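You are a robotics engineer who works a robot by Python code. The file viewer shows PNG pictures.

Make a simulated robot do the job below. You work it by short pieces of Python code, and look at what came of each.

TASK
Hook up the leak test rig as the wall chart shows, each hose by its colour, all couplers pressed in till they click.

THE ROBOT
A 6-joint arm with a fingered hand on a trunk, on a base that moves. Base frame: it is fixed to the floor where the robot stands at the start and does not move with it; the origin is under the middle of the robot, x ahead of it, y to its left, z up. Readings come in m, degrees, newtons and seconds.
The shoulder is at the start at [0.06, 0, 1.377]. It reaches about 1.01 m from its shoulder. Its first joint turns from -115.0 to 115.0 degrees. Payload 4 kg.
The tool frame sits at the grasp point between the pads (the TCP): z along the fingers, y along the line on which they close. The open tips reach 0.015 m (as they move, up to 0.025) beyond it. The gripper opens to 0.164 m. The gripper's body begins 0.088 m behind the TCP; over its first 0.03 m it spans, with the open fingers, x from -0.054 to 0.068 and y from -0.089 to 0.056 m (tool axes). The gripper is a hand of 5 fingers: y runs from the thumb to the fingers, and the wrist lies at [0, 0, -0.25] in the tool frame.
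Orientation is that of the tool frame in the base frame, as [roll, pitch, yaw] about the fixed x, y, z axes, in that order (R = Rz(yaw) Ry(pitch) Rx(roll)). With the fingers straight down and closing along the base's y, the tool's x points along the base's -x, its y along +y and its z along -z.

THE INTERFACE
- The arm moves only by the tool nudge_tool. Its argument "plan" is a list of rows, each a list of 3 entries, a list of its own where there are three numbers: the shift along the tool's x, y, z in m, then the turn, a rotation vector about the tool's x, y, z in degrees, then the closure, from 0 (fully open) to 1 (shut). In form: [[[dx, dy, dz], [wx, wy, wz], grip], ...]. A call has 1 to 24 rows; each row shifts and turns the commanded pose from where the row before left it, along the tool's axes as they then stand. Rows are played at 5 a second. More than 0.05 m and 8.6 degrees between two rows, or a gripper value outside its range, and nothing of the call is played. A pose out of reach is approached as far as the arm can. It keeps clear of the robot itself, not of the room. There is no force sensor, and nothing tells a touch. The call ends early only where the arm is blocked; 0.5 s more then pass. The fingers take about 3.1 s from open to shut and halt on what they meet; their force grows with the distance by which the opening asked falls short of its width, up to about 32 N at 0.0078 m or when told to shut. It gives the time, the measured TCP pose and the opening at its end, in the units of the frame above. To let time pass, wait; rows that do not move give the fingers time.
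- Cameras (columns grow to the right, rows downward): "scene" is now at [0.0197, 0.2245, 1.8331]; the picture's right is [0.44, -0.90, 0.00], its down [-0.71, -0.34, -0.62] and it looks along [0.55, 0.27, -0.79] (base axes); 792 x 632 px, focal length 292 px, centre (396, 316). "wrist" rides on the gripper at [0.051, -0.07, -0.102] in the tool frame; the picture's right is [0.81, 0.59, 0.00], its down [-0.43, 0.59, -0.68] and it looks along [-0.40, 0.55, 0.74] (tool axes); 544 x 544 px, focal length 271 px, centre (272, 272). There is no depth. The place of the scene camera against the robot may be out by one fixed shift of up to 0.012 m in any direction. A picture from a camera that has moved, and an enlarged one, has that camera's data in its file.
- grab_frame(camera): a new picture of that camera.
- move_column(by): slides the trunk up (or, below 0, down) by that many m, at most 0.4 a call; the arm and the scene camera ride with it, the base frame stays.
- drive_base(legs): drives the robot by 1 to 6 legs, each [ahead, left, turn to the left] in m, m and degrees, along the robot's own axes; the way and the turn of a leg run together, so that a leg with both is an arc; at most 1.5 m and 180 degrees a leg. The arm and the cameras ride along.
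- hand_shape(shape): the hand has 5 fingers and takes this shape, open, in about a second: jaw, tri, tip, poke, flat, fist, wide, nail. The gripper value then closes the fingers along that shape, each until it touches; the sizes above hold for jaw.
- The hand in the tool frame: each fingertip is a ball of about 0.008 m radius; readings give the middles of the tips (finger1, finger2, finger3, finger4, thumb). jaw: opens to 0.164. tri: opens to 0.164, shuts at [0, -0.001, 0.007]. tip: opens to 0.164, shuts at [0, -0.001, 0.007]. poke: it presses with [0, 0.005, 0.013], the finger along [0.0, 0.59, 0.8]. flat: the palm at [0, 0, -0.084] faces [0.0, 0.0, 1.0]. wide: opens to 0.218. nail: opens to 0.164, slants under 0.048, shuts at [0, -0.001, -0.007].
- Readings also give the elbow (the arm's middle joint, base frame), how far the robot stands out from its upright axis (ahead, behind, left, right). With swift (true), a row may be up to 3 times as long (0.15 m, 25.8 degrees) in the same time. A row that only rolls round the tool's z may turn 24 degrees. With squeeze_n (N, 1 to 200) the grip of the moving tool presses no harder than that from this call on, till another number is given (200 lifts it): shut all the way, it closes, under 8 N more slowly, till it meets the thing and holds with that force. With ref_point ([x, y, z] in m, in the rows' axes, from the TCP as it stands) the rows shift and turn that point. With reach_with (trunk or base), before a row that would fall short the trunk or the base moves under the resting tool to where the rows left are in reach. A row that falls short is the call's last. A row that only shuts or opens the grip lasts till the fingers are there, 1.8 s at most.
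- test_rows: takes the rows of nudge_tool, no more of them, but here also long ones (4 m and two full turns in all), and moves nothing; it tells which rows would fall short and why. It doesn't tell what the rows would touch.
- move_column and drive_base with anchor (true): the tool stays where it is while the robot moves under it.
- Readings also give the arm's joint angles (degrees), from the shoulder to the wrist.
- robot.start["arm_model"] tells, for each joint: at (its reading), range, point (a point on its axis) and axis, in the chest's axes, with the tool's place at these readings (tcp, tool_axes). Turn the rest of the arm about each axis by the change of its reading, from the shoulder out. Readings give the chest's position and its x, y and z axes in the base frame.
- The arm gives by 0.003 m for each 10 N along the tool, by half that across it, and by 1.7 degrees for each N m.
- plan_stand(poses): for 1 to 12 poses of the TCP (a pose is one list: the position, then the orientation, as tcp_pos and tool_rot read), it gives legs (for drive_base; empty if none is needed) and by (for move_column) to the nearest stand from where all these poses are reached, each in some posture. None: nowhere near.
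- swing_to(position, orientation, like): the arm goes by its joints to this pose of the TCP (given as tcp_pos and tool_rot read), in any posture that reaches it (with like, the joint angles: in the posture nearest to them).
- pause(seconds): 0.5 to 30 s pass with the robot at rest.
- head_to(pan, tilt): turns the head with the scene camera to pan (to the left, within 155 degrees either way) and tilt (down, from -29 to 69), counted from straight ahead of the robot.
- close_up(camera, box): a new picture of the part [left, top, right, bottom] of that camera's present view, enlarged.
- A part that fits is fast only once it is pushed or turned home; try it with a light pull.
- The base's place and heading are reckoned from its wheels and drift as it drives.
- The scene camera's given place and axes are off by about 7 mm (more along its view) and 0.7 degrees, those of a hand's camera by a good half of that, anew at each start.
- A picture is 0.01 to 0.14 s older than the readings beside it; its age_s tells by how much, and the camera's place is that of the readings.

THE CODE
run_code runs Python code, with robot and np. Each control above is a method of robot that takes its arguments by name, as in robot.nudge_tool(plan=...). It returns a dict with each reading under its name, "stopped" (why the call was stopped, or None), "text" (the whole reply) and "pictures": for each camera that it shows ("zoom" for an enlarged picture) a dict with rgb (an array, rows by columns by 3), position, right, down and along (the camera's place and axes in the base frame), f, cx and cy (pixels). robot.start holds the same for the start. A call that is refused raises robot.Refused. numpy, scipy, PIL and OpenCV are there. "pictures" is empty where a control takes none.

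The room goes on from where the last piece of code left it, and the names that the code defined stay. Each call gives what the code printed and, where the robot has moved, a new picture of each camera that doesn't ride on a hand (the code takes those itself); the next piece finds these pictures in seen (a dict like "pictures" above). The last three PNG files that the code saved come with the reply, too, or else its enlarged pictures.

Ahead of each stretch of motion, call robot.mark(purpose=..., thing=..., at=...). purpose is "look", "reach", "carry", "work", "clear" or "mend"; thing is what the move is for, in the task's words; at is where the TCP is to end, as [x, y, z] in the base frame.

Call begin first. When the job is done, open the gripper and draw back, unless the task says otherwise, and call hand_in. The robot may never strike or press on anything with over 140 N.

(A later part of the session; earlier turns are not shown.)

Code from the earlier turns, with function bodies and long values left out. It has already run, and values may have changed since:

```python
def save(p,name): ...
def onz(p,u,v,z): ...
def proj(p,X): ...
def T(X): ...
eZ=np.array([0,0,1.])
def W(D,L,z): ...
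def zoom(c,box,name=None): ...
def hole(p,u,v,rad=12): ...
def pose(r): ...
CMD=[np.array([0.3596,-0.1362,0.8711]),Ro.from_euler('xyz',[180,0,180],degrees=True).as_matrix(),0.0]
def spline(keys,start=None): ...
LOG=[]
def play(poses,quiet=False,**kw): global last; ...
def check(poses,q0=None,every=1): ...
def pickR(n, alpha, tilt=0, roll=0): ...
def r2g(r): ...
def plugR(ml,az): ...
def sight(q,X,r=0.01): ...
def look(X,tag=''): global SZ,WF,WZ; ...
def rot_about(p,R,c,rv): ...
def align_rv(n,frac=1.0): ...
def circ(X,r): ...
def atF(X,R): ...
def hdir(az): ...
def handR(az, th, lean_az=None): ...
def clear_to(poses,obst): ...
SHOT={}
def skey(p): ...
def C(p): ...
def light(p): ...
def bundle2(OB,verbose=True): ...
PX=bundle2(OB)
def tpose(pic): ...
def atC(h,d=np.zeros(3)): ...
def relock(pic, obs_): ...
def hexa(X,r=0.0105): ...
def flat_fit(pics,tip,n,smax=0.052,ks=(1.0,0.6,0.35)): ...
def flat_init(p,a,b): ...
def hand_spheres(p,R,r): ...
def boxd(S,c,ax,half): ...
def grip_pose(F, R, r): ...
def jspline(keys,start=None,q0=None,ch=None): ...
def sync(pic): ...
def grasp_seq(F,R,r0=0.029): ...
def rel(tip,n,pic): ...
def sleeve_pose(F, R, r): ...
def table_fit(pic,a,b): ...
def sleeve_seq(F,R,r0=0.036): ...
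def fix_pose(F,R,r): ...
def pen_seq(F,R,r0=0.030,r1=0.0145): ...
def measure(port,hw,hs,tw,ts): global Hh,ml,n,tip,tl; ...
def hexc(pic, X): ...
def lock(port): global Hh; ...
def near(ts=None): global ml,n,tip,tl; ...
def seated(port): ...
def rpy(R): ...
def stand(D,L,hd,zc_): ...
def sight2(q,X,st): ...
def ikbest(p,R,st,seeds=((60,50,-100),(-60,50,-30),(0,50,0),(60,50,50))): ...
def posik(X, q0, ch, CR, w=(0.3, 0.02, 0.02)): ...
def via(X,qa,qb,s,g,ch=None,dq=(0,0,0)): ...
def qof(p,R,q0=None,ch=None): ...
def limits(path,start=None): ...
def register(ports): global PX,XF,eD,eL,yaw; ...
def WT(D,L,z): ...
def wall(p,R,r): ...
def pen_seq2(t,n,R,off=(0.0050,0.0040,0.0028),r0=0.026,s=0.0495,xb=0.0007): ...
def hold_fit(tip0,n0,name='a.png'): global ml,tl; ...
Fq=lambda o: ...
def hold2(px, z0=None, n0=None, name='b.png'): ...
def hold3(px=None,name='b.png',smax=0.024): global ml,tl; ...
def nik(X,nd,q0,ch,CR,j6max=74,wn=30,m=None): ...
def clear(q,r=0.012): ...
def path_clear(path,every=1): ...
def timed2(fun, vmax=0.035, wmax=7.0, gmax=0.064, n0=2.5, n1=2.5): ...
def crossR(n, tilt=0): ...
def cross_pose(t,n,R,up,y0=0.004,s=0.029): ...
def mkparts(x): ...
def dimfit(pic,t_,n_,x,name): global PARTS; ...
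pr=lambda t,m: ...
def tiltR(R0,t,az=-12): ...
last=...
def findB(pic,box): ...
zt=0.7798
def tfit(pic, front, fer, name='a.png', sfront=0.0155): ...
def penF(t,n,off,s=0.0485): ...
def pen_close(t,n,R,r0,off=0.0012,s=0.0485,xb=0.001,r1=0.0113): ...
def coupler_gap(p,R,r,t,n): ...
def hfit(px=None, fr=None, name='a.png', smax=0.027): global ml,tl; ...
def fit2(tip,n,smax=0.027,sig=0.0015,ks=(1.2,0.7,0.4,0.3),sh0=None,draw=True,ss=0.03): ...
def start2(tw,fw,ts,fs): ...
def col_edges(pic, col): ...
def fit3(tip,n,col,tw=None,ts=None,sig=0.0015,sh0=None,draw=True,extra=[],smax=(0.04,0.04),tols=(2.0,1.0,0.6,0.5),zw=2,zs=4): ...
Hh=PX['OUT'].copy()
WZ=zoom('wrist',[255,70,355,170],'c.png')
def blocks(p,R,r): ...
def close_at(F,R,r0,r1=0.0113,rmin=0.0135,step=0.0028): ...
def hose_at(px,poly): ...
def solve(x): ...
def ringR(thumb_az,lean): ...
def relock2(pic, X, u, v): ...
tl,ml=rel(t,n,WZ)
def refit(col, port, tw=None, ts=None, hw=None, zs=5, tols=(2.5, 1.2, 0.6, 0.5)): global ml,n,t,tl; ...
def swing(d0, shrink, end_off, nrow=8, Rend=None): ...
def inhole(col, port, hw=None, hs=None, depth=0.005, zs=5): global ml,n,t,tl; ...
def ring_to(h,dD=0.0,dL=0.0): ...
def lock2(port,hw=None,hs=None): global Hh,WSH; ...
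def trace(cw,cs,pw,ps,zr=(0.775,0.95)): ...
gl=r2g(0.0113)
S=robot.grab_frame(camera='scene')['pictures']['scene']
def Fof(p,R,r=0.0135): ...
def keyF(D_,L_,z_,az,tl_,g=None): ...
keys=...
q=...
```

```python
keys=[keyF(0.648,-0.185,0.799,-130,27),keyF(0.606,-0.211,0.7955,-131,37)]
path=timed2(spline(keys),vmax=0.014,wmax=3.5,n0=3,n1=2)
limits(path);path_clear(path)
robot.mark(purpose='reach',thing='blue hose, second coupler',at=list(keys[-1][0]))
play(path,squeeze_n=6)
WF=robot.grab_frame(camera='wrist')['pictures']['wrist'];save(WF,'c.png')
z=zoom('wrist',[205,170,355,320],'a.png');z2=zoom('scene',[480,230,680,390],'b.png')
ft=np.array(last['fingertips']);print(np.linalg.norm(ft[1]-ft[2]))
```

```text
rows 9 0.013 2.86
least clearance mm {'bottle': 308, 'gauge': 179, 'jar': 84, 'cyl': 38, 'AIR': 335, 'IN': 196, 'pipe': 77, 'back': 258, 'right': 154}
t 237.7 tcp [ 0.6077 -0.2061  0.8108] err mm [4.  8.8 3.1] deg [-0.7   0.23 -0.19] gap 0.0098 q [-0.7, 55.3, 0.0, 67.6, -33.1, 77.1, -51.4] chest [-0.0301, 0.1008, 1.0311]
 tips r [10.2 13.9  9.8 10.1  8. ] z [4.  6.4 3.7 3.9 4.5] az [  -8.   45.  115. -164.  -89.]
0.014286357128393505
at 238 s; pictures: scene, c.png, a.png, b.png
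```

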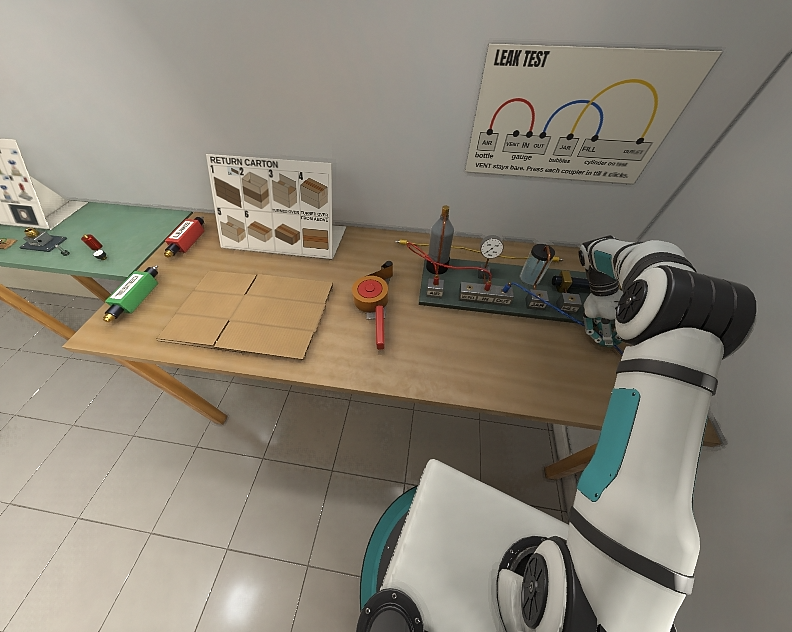

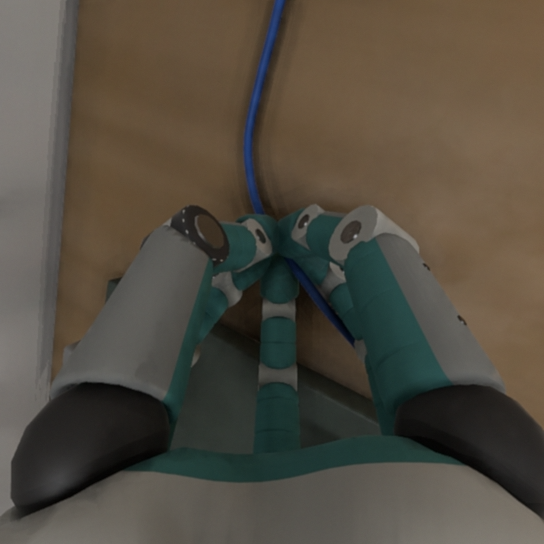

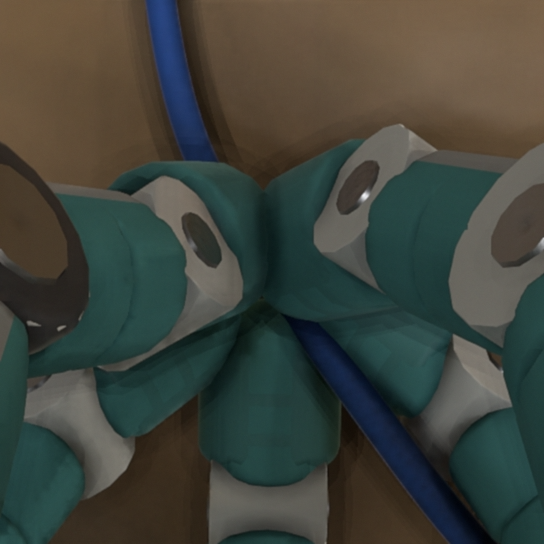

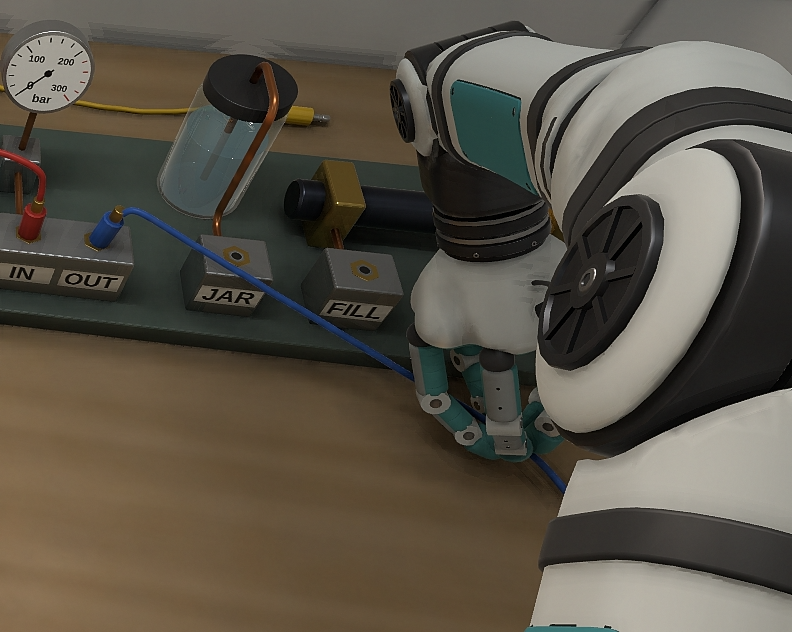

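```python
u=W(0.71,0.078,0.88)-CMD[0];u/=np.linalg.norm(u);u[2]=0.12
p0,R0,g0=CMD[0].copy(),CMD[1].copy(),CMD[2]
path=[(p0+u*0.008,R0,g0),(p0+u*0.018,R0,g0),(p0+u*0.024,R0,g0),(p0+u*0.025,R0,r2g(0.0142))]
robot.mark(purpose='mend',thing='blue hose',at=list(path[-1][0]))
play(path)
WF=robot.grab_frame(camera='wrist')['pictures']['wrist'];save(WF,'c.png')
z=zoom('wrist',[205,170,355,320],'a.png');z2=zoom('scene',[470,230,670,390],'b.png')
ft=np.array(last['fingertips']);print(np.linalg.norm(ft[1]-ft[2]))
```

```text
t 239.0 tcp [ 0.6114 -0.1928  0.812 ] err mm [-0.6 -0.7  1.3] deg [0.1  0.25 0.17] gap 0.0126 q [-2.3, 55.3, 0.0, 67.6, -33.2, 78.2, -49.8] chest [-0.029, 0.0983, 1.031]
 tips r [14.3 13.  13.6 13.1 14.6] z [6.4 7.2 6.1 6.1 5.7] az [ -18.   54.  127. -164.  -90.]
0.015940828083885732
at 239 s; pictures: scene, c.png, a.png, b.png
```

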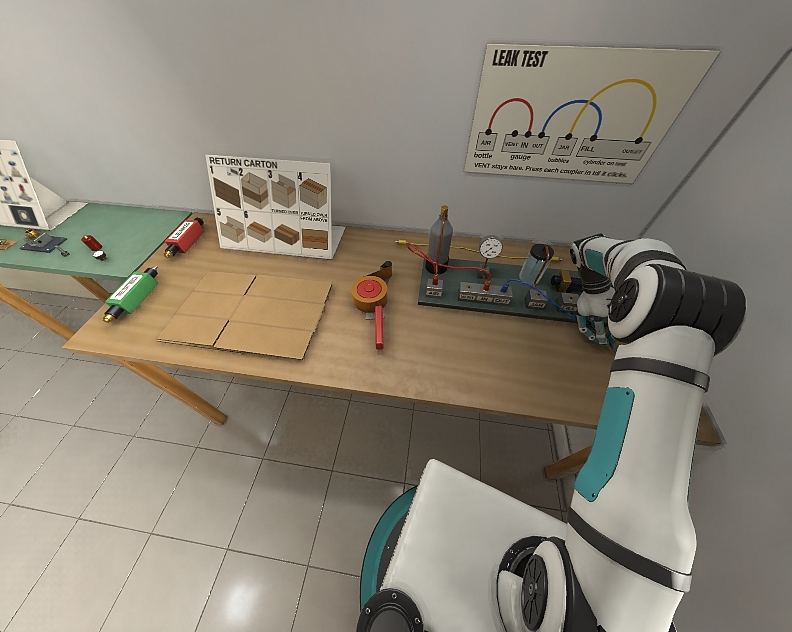

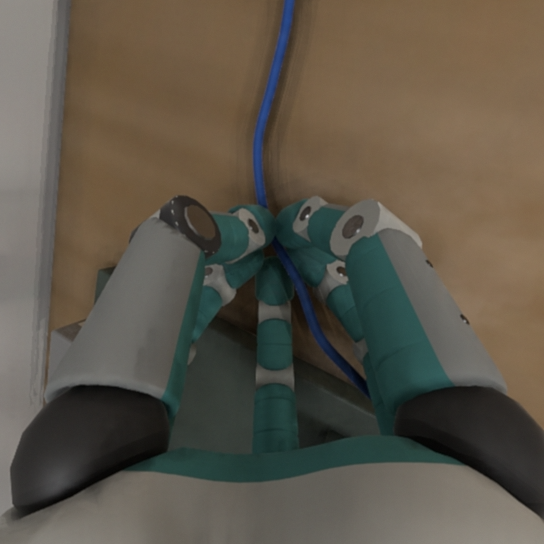

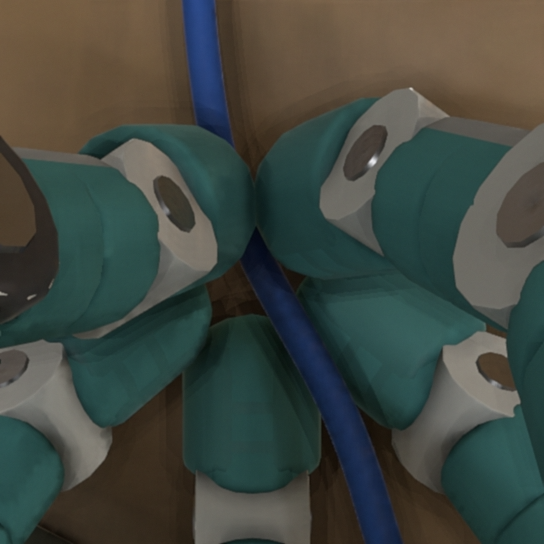

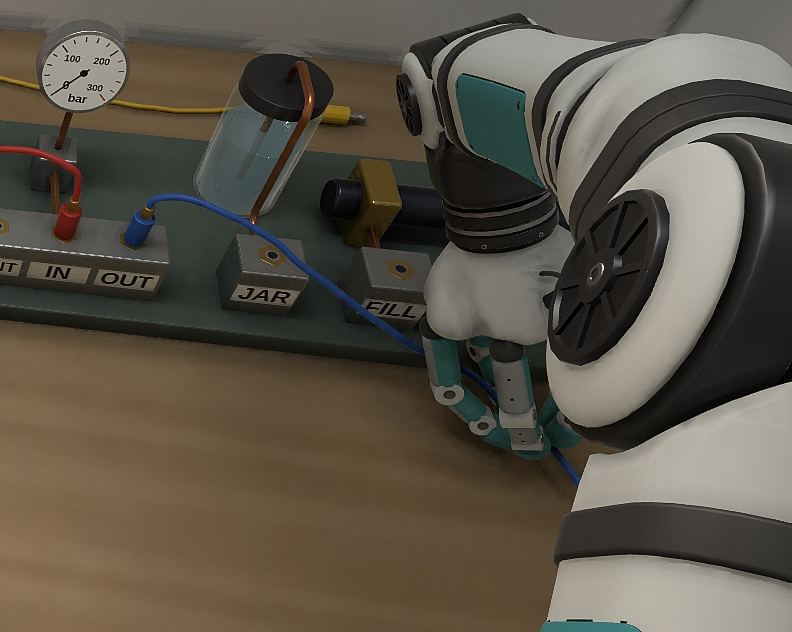

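```python
S=robot.grab_frame(camera='scene')['pictures']['scene']
u,v=proj(C(S),(PX['OUT']+PX['IN'])/2+eZ*0.015);z=zoom('scene',[u-25,v-20,u+25,v+20],'a.png')
PXs=dict(PX);print({k:T(v) for k,v in PX.items()})
for k in ['VENT','JAR','FILL']:
    u,v=proj(C(S),PX[k]);zz=zoom('scene',[u-33,v-26.3,u+33,v+26.3]);SHOT.pop(skey(zz),None);u,v=proj(C(zz),PX[k]);print(k,np.round(np.array(hole(zz,u,v,24))-[u,v],1))
```

```text
{'AIR': array([0.7108, 0.2781, 0.8425]), 'BtipR': array([ 0.9849, -0.3461,  0.7893]), 'FILL': array([ 0.7101, -0.1115,  0.8425]), 'IN': array([0.7104, 0.1284, 0.8426]), 'JAR': array([ 0.7103, -0.0216,  0.8425]), 'OUT': array([0.7106, 0.0783, 0.8425]), 'OUTLET': array([ 0.7098, -0.2714,  0.8425]), 'RbrL': array([0.4144, 0.4453, 0.7894]), 'RbrR': array([ 0.4136, -0.0417,  0.7898]), 'RtipL': array([0.4143, 0.4973, 0.7894]), 'RtipR': array([ 0.4141, -0.0934,  0.7892]), 'VENT': array([0.7107, 0.1783, 0.8425]), 'YtipR': array([ 0.9388, -0.1523,  0.7895])}
VENT [-0.4 -0.2]
JAR [-0.4 -0.4]
FILL [-0.5 -0.4]
at 239 s; pictures: a.png
```

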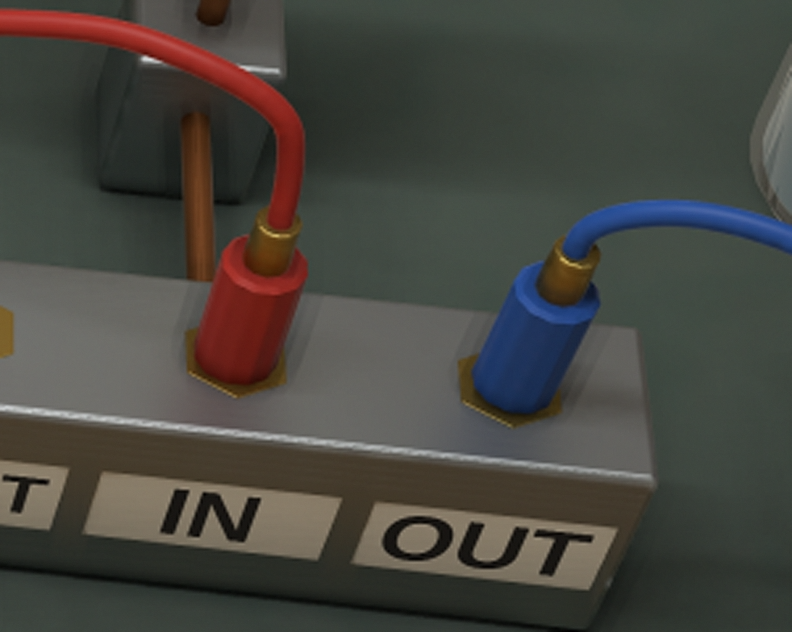

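```python
gs=r2g(0.0142)
keys=[keyF(0.575,-0.208,0.797,-131,40,gs)]
path=timed2(spline(keys),vmax=0.011,wmax=3.5,n0=2,n1=2)
limits(path);path_clear(path)
robot.mark(purpose='reach',thing='blue hose, second coupler',at=list(keys[-1][0]))
play(path)
WF=robot.grab_frame(camera='wrist')['pictures']['wrist'];save(WF,'c.png')
z=zoom('wrist',[205,170,355,320],'a.png');z2=zoom('scene',[470,230,710,420],'b.png')
ft=np.array(last['fingertips']);print(np.linalg.norm(ft[1]-ft[2]))
```

```text
rows 6 0.011 0.75
least clearance mm {'bottle': 292, 'gauge': 159, 'jar': 77, 'cyl': 78, 'AIR': 315, 'IN': 177, 'pipe': 62, 'back': 272, 'right': 158}
t 240.9 tcp [ 0.5715 -0.2115  0.8112] err mm [-1.6 -0.1  1.8] deg [ 0.2   0.35 -0.05] gap 0.0119 q [-0.7, 51.7, 0.0, 75.8, -36.8, 75.8, -47.9] chest [-0.0291, 0.0984, 1.0311]
 tips r [14.5 14.5 14.6 13.6 14.6] z [7.2 7.1 6.7 7.4 5.7] az [ -19.   57.  129. -159.  -90.]
0.0171283390905248
at 241 s; pictures: scene, c.png, a.png, b.png
```

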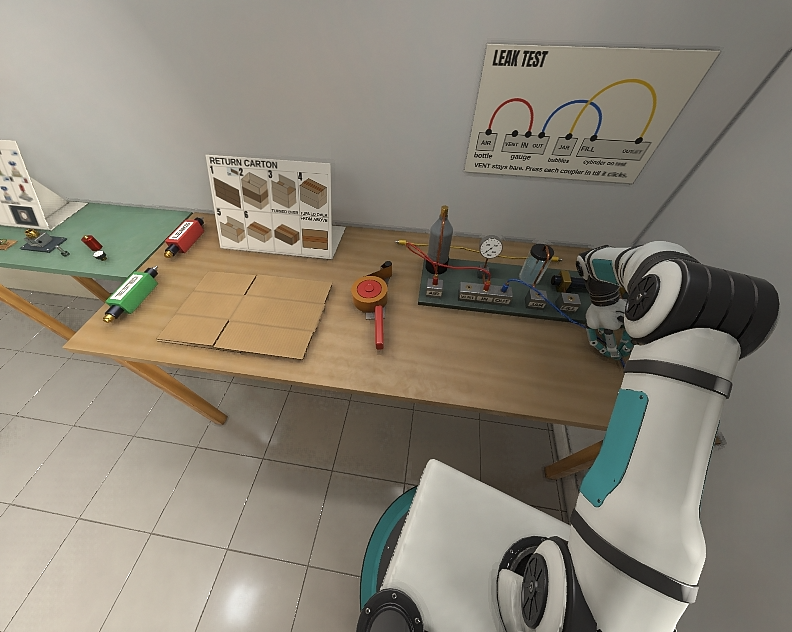

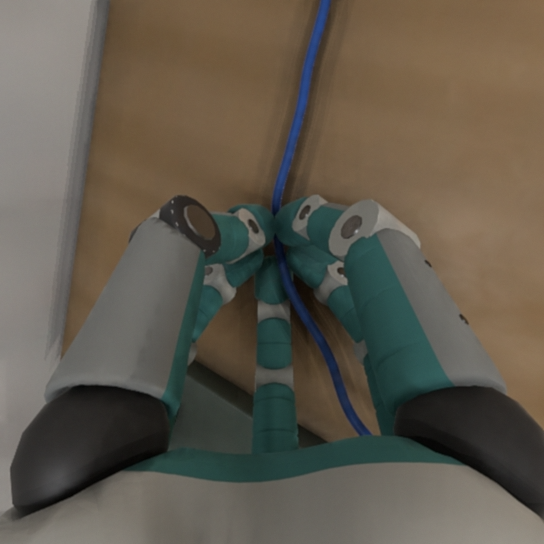

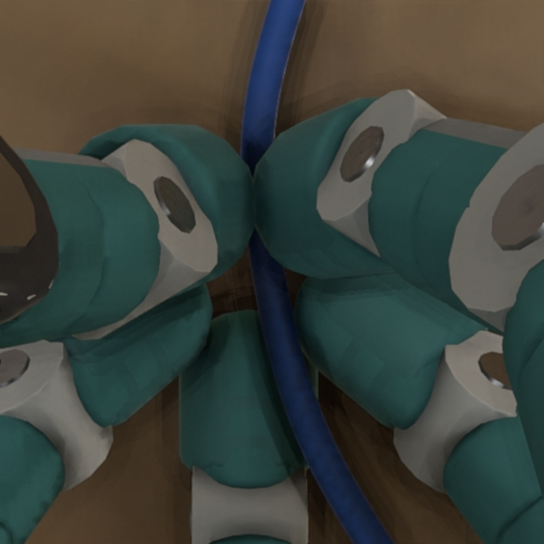

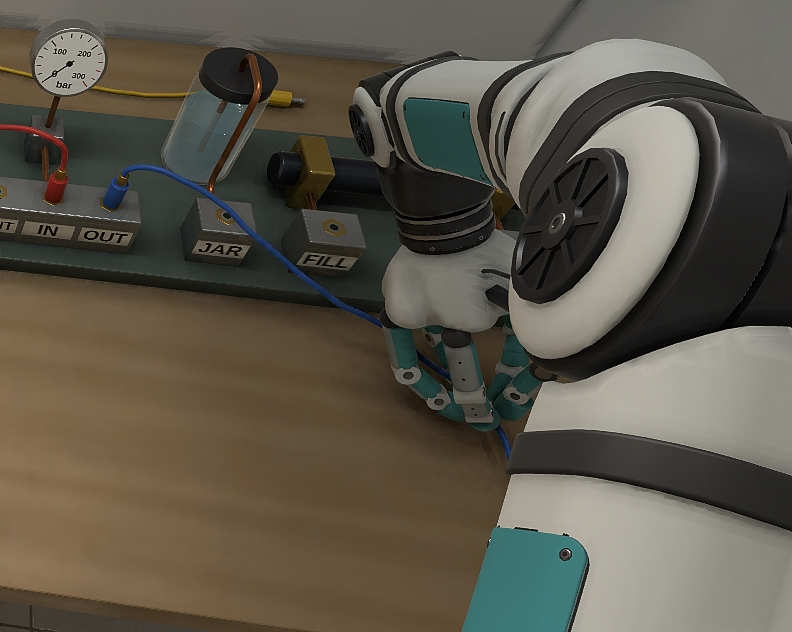

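```python
c=C(WF)
for px in [(277,200),(288,160),(298,120),(306,80),(316,40),(326,1)]: print(px,T(onz(c,*px,0.7825)))
S=robot.grab_frame(camera='scene')['pictures']['scene'];print(proj(C(S),W(0.45,-0.26,0.787)),proj(C(S),W(0.40,-0.27,0.787)))
z2=zoom('scene',[560,320,760,480],'b.png')
```

```text
(277, 200) [ 0.5449 -0.2309  0.7825]
(288, 160) [ 0.5227 -0.2321  0.7825]
(298, 120) [ 0.5021 -0.2337  0.7825]
(306, 80) [ 0.483  -0.2363  0.7825]
(316, 40) [ 0.4649 -0.2377  0.7825]
(326, 1) [ 0.4482 -0.2388  0.7825]
[646.59049438 399.92949316] [658.9904061  421.12248297]
at 241 s; pictures: b.png
```

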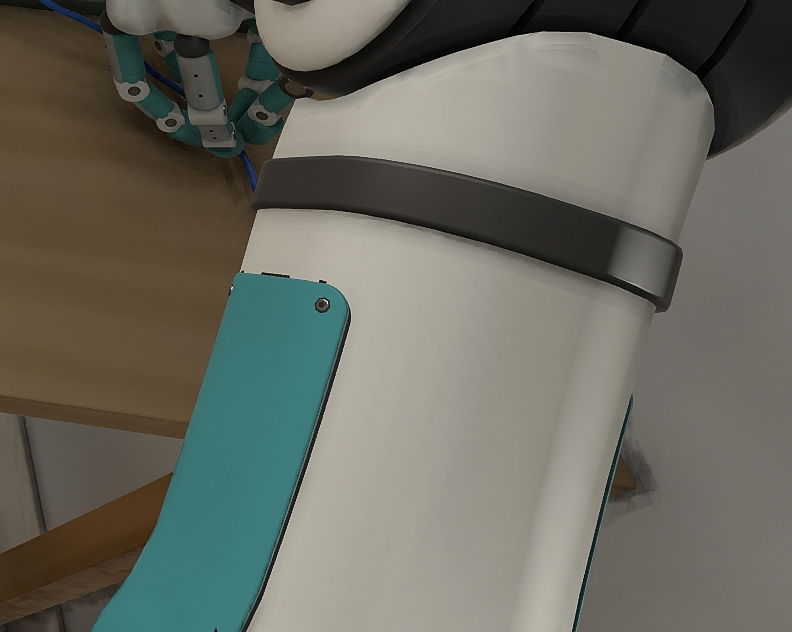

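```python
keys=[keyF(0.53,-0.236,0.797,-135,41,gs),keyF(0.49,-0.265,0.797,-140,42,gs)]
path=timed2(spline(keys),vmax=0.014,wmax=3.5,n0=2,n1=2.5)
limits(path);print(np.round(path_clear(path)))
robot.mark(purpose='reach',thing='blue hose, second coupler',at=list(keys[-1][0]))
play(path)
WF=robot.grab_frame(camera='wrist')['pictures']['wrist'];save(WF,'c.png')
z=zoom('wrist',[205,100,425,320],'a.png');z2=zoom('scene',[470,230,750,454],'b.png')
ft=np.array(last['fingertips']);print(np.linalg.norm(ft[1]-ft[2]))
```

```text
rows 10 0.013 1.36
least clearance mm {'bottle': 316, 'gauge': 181, 'jar': 102, 'cyl': 112, 'AIR': 327, 'IN': 187, 'pipe': 87, 'back': 304, 'right': 96}
[  7.  47.   0.  85. -39.  73. -43.]
t 243.5 tcp [ 0.4847 -0.2689  0.8129] err mm [-3.2 -1.1  3.4] deg [0.   0.12 0.14] gap 0.0123 q [7.4, 47.0, 0.0, 85.4, -38.6, 73.5, -43.5] chest [-0.0293, 0.098, 1.0311]
 tips r [13.7 14.8 14.6 13.6 14.6] z [7.  7.5 6.7 7.4 5.7] az [ -21.   52.  129. -159.  -90.]
0.01842172630347113
at 244 s; pictures: scene, c.png, a.png, b.png
```

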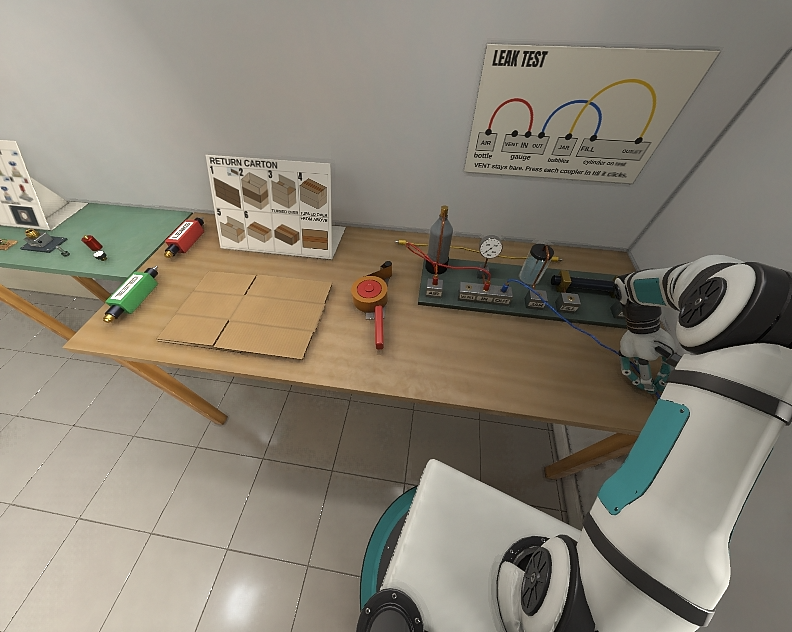

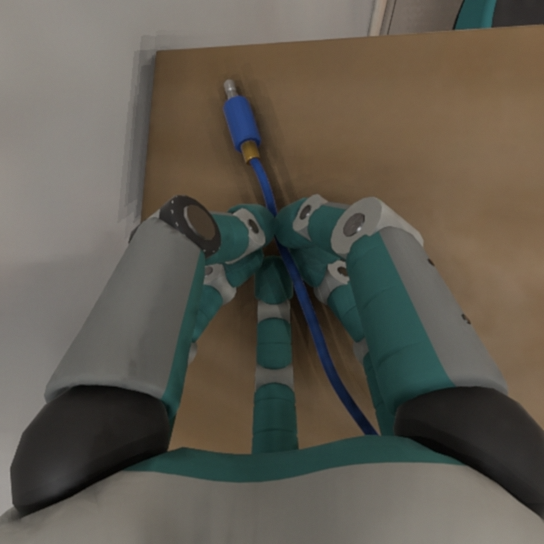

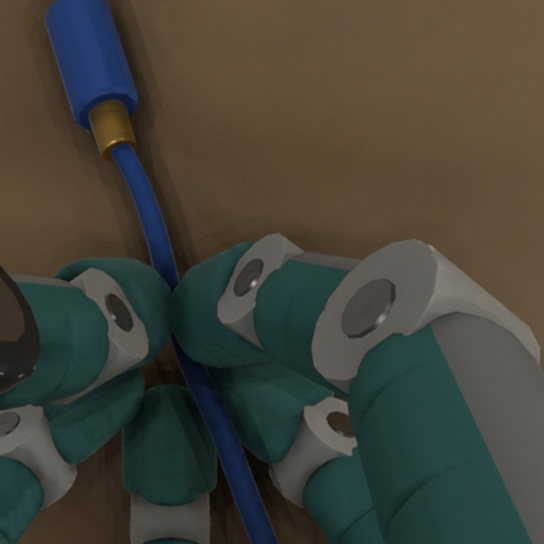

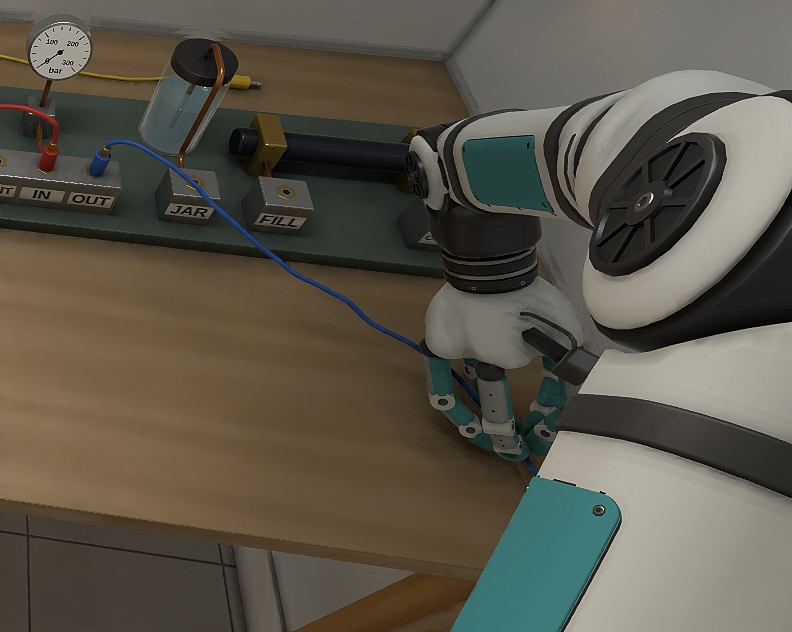

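```python
c=C(WF)
Fe=onz(c,253,160,0.786);Tp=onz(c,229,81,0.788);print(T(Fe),T(Tp),np.linalg.norm(Fe-Tp),np.degrees(np.arctan2(*(T(Tp-Fe)[[1,0]]))))
p,R=tpose(WF);ring=p+R@np.array([0,0,0.007]);print('ring',T(ring),'to ferrule',np.linalg.norm(ring-Fe),T(Fe-ring),'from OUT',np.linalg.norm(ring-W(0.7106,0.078,0.8785)),np.linalg.norm(Fe-W(0.7106,0.078,0.8785)))
print('edge',T(onz(c,300,42,zt)),T(onz(c,157,50,zt)),T(onz(c,146,200,zt)))
print(T(p-CMD[0])*1000, last['trunk travel left (down, up)'])
```

```text
[ 0.4343 -0.3036  0.786 ] [ 0.3932 -0.3263  0.788 ] 0.04701756996190344 -151.25330741937057
ring [ 0.4813 -0.2718  0.8072] to ferrule 0.060579209086160636 [-0.047  -0.0318 -0.0212] from OUT 0.42427390579461044 0.48011688161274385
edge [ 0.3704 -0.2901  0.7798] [ 0.3693 -0.3934  0.7798] [ 0.4689 -0.3908  0.7798]
[-3.  -1.   2.9] [-0.56, 0.43]
at 244 s; pictures: none, as the robot has not moved
```

```python
sync(WF)
keys=[keyF(0.4495,-0.2925,0.797,-145,42,gs)]
path=timed2(spline(keys),vmax=0.011,wmax=3.5,n0=2,n1=2.5)
limits(path);print(np.round(path_clear(path)))
robot.mark(purpose='reach',thing='blue hose, second coupler',at=list(keys[-1][0]))
play(path)
WF=robot.grab_frame(camera='wrist')['pictures']['wrist'];save(WF,'c.png')
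z=zoom('wrist',[165,100,385,320],'a.png');z2=zoom('scene',[470,230,750,454],'b.png')
ft=np.array(last['fingertips']);print(np.linalg.norm(ft[1]-ft[2]))
```

```text
sync shift mm [-3.  -1.   2.9] cam-vs-reading [ 0.2  0.1 -0.5] [ 0.02 -0.01 -0.3 ]
rows 7 0.01 0.99
least clearance mm {'bottle': 408, 'gauge': 271, 'jar': 185, 'cyl': 175, 'AIR': 404, 'IN': 265, 'pipe': 175, 'back': 368, 'right': 66}
[ 12.  46.   0.  88. -39.  73. -42.]
t 245.4 tcp [ 0.449  -0.294   0.8086] err mm [ 1.9  1.1 -0.9] deg [ 0.2  -0.   -0.15] gap 0.0123 q [11.6, 46.1, 0.0, 87.9, -38.8, 72.7, -42.4] chest [-0.0293, 0.0979, 1.0311]
 tips r [13.7 14.8 14.6 13.6 14.6] z [7.  7.5 6.7 7.4 5.7] az [ -21.   52.  129. -159.  -90.]
0.01842172630347113
at 245 s; pictures: scene, c.png, a.png, b.png
```

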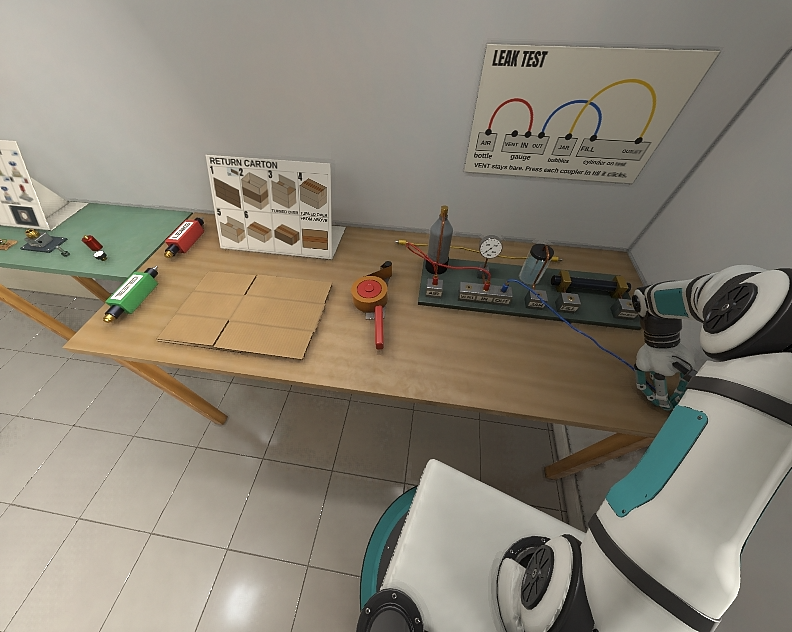

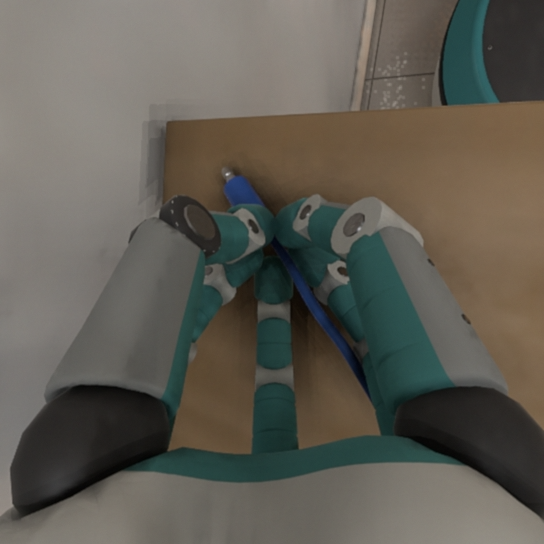

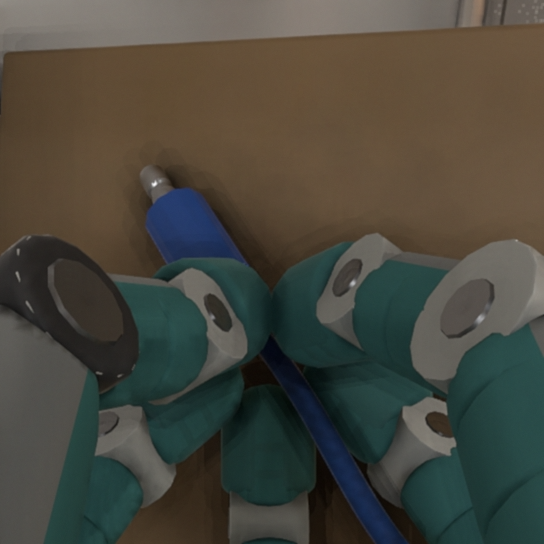

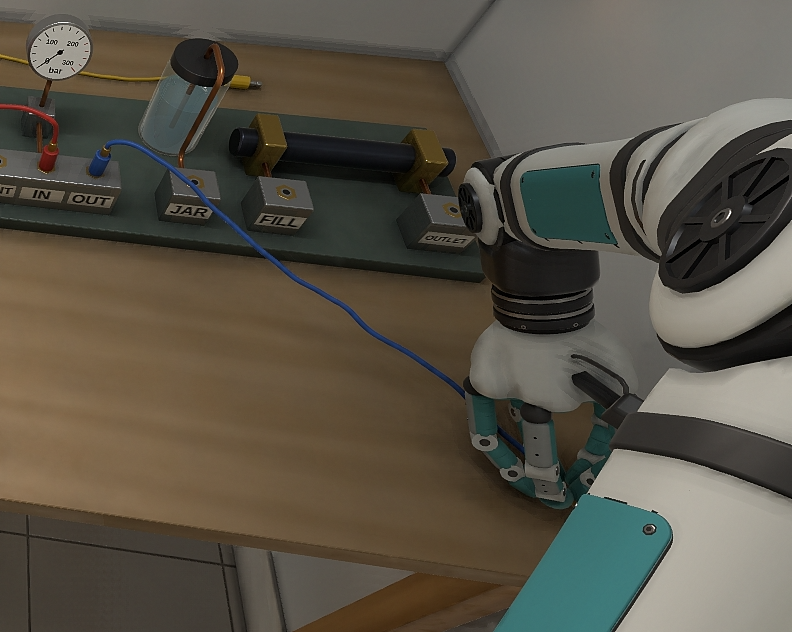

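```python
c=C(WF);Tp=onz(c,226,170,0.783);p,R=tpose(WF);ring=p+R@np.array([0,0,0.007]);print(T(Tp),T(ring),np.linalg.norm(Tp-ring))
print('tl,ml last',tl,ml)
for az in (-90,-75,-60,-45):
    R=ringR(az,4);X=PX['FILL']+hdir(az+180)*0.026+eZ*0.085;q=qof(X,R,[-5,40,0,70,0,70,-100]);print(az,np.round(q),np.round(R[:,2],2),clear(q))
```

```text
[ 0.4006 -0.3411  0.783 ] [ 0.4438 -0.2956  0.8033] 0.06592800269814673
tl,ml last [ 0.00108099 -0.00075455  0.05845807] [ 0.02370547 -0.03471365  0.99911612]
-90 [  -0.   46.    0.   60.    4.   75. -107.] [-0.02  0.07 -1.  ] {'bottle': 294, 'gauge': 146, 'jar': 59, 'cyl': 86, 'AIR': 315, 'IN': 172, 'pipe': 42, 'back': 264, 'right': 219}
-75 [  -0.   45.    0.   61.    4.   76. -122.] [-0.04  0.06 -1.  ] {'bottle': 294, 'gauge': 148, 'jar': 65, 'cyl': 89, 'AIR': 309, 'IN': 165, 'pipe': 55, 'back': 268, 'right': 207}
-60 [  -0.   45.    0.   61.    3.   77. -137.] [-0.05  0.05 -1.  ] {'bottle': 300, 'gauge': 156, 'jar': 64, 'cyl': 93, 'AIR': 308, 'IN': 164, 'pipe': 58, 'back': 274, 'right': 199}
-45 [  -0.   45.    0.   62.    2.   77. -152.] [-0.06  0.03 -1.  ] {'bottle': 310, 'gauge': 168, 'jar': 67, 'cyl': 98, 'AIR': 313, 'IN': 170, 'pipe': 57, 'back': 276, 'right': 197}
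at 245 s; pictures: none, as the robot has not moved
```

```python
for az in (-100,-90,-75,-60,-45):
    R=ringR(az,2);X=PX['FILL']+hdir(az+180)*0.028+eZ*0.07;q=qof(X,R,[-5,40,0,70,0,70,-100]);tp=PX['FILL']+eZ*0.015
    print(az,np.round(q),[round(sight(q,Y,0.0113)*1000) for Y in (PX['FILL'],tp,tp+eZ*0.02+hdir(az+180)*0.012)])
AZF=-85
gl=r2g(0.0113);R0=CMD[1].copy();d=W(-0.0028,-0.0029,0)
Rh=ringR(AZF,3);hov=PX['FILL']+hdir(AZF+180)*0.027+eZ*0.086
pre=[(CMD[0]+d,R0,CMD[2]),(CMD[0]+d,R0,gl),(CMD[0]+d,R0,gl)]
keys=[(W(0.462,-0.287,0.845),pickR(hdir(-142),-90,34),gl),(W(0.53,-0.262,0.905),pickR(hdir(-125),-90,18),gl),(W(0.635,-0.19,0.94),pickR(hdir(-100),-90,5),gl),(hov,Rh,gl)]
path=pre+timed2(spline(keys,start=pre[-1]),vmax=0.022,wmax=4.5,n0=3.5,n1=4)
limits(path);print(np.round(path_clear(path)));check(path,every=3)
print([round(np.linalg.norm(k[0]-W(0.7106,0.078,0.8785)),3) for k in path])
```

```text
-100 [ -1.  46.   0.  61.   2.  73. -96.] [26, 16, 4]
-90 [  -1.   46.    0.   62.    2.   73. -106.] [25, 15, 3]
-75 [  -1.   45.    0.   64.    2.   72. -121.] [23, 13, 2]
-60 [  -1.   44.    0.   65.    1.   72. -136.] [14, 4, -5]
-45 [  -1.   43.    0.   66.    1.   72. -151.] [14, 4, -4]
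rows 27 0.021 4.28
least clearance mm {'bottle': 292, 'gauge': 145, 'jar': 64, 'cyl': 89, 'AIR': 311, 'IN': 168, 'pipe': 46, 'back': 266, 'right': 63}
[  -1.   45.    0.   61.    3.   75. -111.]
0 [ 0.4443 -0.298   0.8095] [ 12.  46.  88. -39.  72. -42.] 0.0 0.92
3 [ 0.4453 -0.2972  0.8123] [ 12.  45.  89. -39.  72. -43.] 0.0 0.96
6 [ 0.4644 -0.2858  0.8484] [ 13.  38.  91. -33.  68. -51.] 0.0 0.96
9 [ 0.4994 -0.2738  0.8844] [ 12.  34.  90. -26.  65. -64.] 0.0 0.96
12 [ 0.542  -0.256   0.9111] [ 12.  32.  86. -18.  64. -78.] 0.0 0.96
15 [ 0.5917 -0.2263  0.9313] [ 10.  34.  80. -11.  67. -91.] 0.0 0.96
18 [ 0.6378 -0.1869  0.94  ] [   7.   37.   73.   -5.   69. -102.] 0.0 0.96
21 [ 0.6767 -0.1378  0.938 ] [   3.   41.   66.   -1.   73. -107.] 0.0 0.96
24 [ 0.7032 -0.0935  0.9308] [  -0.   44.   62.    2.   75. -111.] 0.0 0.96
26 [ 0.7077 -0.0846  0.9285] [  -1.   45.   61.    3.   75. -111.] 0.0 0.96
[np.float64(0.466), np.float64(0.466), np.float64(0.466), np.float64(0.464), np.float64(0.46), np.float64(0.451), np.float64(0.44), np.float64(0.431), np.float64(0.421), np.float64(0.41), np.float64(0.399), np.float64(0.388), np.float64(0.376), np.float64(0.362), np.float64(0.346), np.float64(0.331), np.float64(0.315), np.float64(0.299), np.float64(0.282), np.float64(0.263), np.float64(0.245), np.float64(0.226), np.float64(0.208), np.float64(0.191), np.float64(0.179), np.float64(0.172), np.float64(0.17)]
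at 245 s; pictures: none, as the robot has not moved
```

```python
robot.mark(purpose='reach',thing='blue hose, second coupler',at=list(pre[-1][0]))
play(pre[:2],squeeze_n=7)
robot.mark(purpose='carry',thing='blue coupler to FILL',at=list(hov))
play(path[3:])
look(PX['FILL']+eZ*0.025)
```

```text
t 246.7 tcp [ 0.4462 -0.2958  0.8095] err mm [ 1.8  2.2 -0. ] deg [ 0.2  -0.   -0.15] gap 0.0097 q [12.0, 46.0, 0.0, 88.0, -39.0, 72.5, -42.6] chest [-0.0293, 0.0979, 1.0311]
 tips r [10.8 11.9 10.2 11.4 11.2] z [4.8 5.8 6.2 6.3 4.8] az [ -20.   50.  126. -157.  -92.]
t 252.0 tcp [ 0.7125 -0.0857  0.9274] err mm [ 4.8 -1.1 -1.1] deg [-0.1   0.31 -0.1 ] gap 0.0059 q [-0.9, 46.0, 0.0, 59.4, 2.9, 75.9, -111.4] chest [-0.029, 0.0985, 1.0311]
 tips r [10.3 10.   9.4  9.1 11.1] z [6.6 5.9 6.4 6.1 6.4] az [ -19.   53.  121. -164.  -93.]
at 252 s; pictures: scene, a.png, b.png, c.png
```

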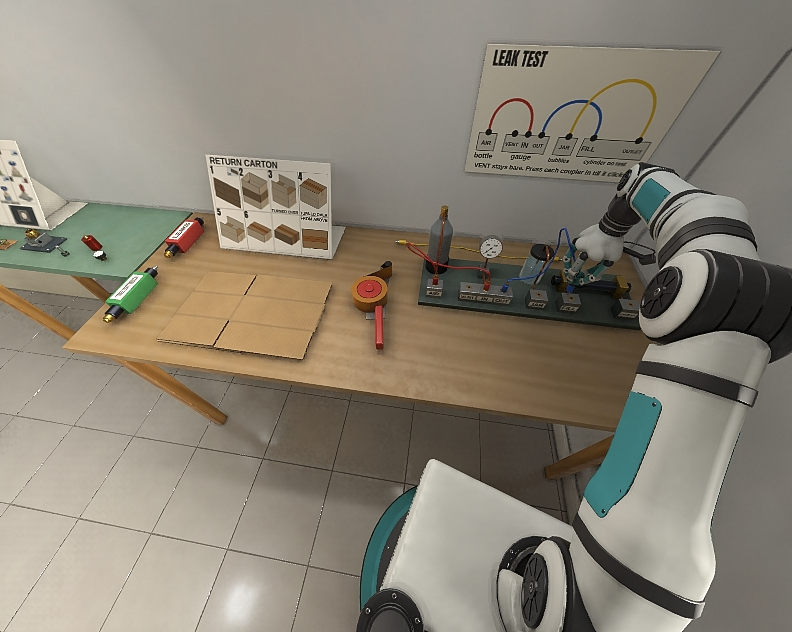

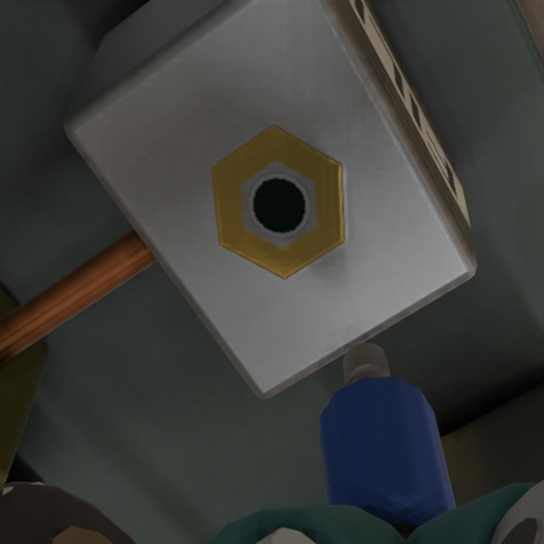

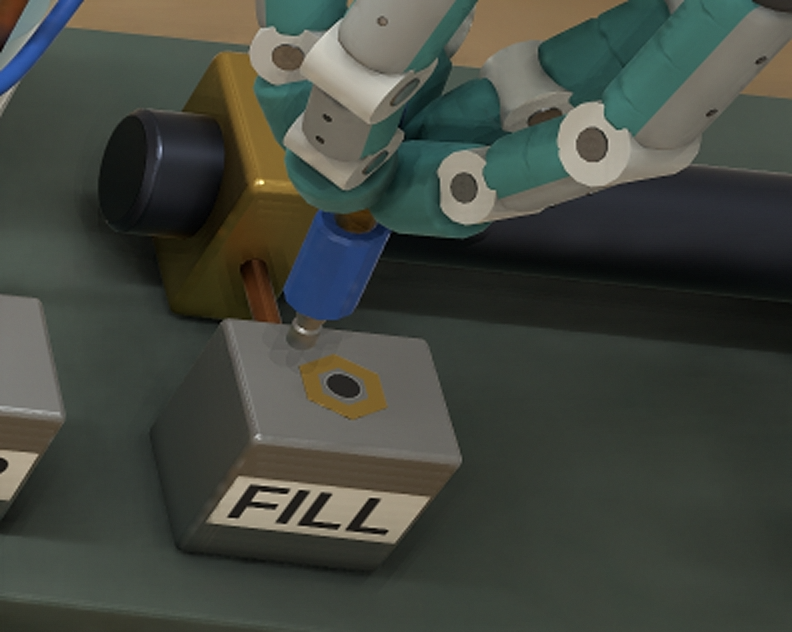

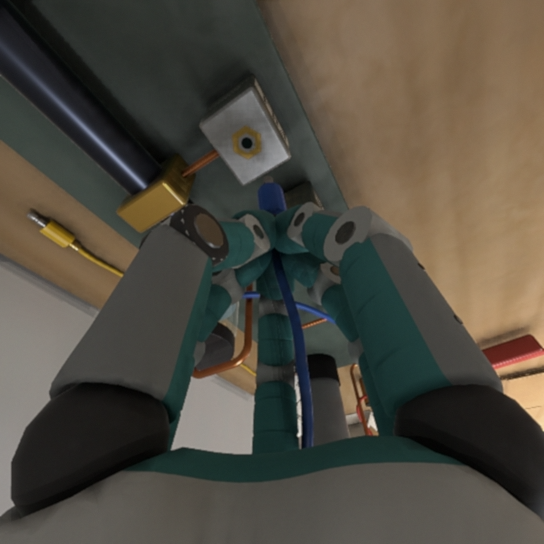

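```python
lock2('FILL',(279,205),(342,386));sync(WZ)
t,n,sh=start2((365,357),(392,500),(302,339),(351,228))
print(T(t),T(n),T(sh)*1000)
t,n,sh=fit3(t,n,'blue',None,None,sig=0.0004,extra=[circ(Hh,0.0035),hexa(Hh)],zs=3,tols=(3,1.5,0.8,0.5))
tl,ml=rel(t,n,WZ);print('tip-hole',T(t-Hh)*1000,'tilt',np.degrees(np.arccos(-n[2])),'ferrule end in tool',np.round((tl-ml*0.052)*1000,1))
z2=zoom('scene',[490,200,640,320],'c.png')
```

```text
[ 0.2 -0.1 -0.1] 72 [-0.2 -0.7 -0.4] 72 
sync shift mm [ 3.1  1.1 -1.3] cam-vs-reading [-1.6  2.2 -0.2] [0.02 0.28 0.08]
[ 0.7075 -0.0935  0.8602] [-0.0073 -0.1124 -0.9936] [-0.3 -0.2 -0.1]
tip [ 0.7076 -0.0931  0.8584] axis [ 1.000e-04 -1.449e-01 -9.895e-01] scene shift [-0.5 -0.7 -0.5] [124, 87] [0.02 0.04]
tip in tool [  3.8 -13.   68.2] theta 11.4 side 0.5
  finger 1 behind tip 62.2 lateral 6.4 toward palm 2.8 dist 7.0
  finger 2 behind tip 65.2 lateral 2.8 toward palm -8.3 dist 8.7
  finger 3 behind tip 64.8 lateral -8.0 toward palm -8.5 dist 11.7
  finger 4 behind tip 63.1 lateral -12.0 toward palm 2.0 dist 12.1
  finger 5 behind tip 61.0 lateral -3.9 toward palm 10.4 dist 11.1
tip-hole [-2.5 18.4 15.9] tilt 8.329141482951911 ferrule end in tool [ 3.3 -2.7 17.2]
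at 253 s; pictures: a.png, b.png, c.png
```

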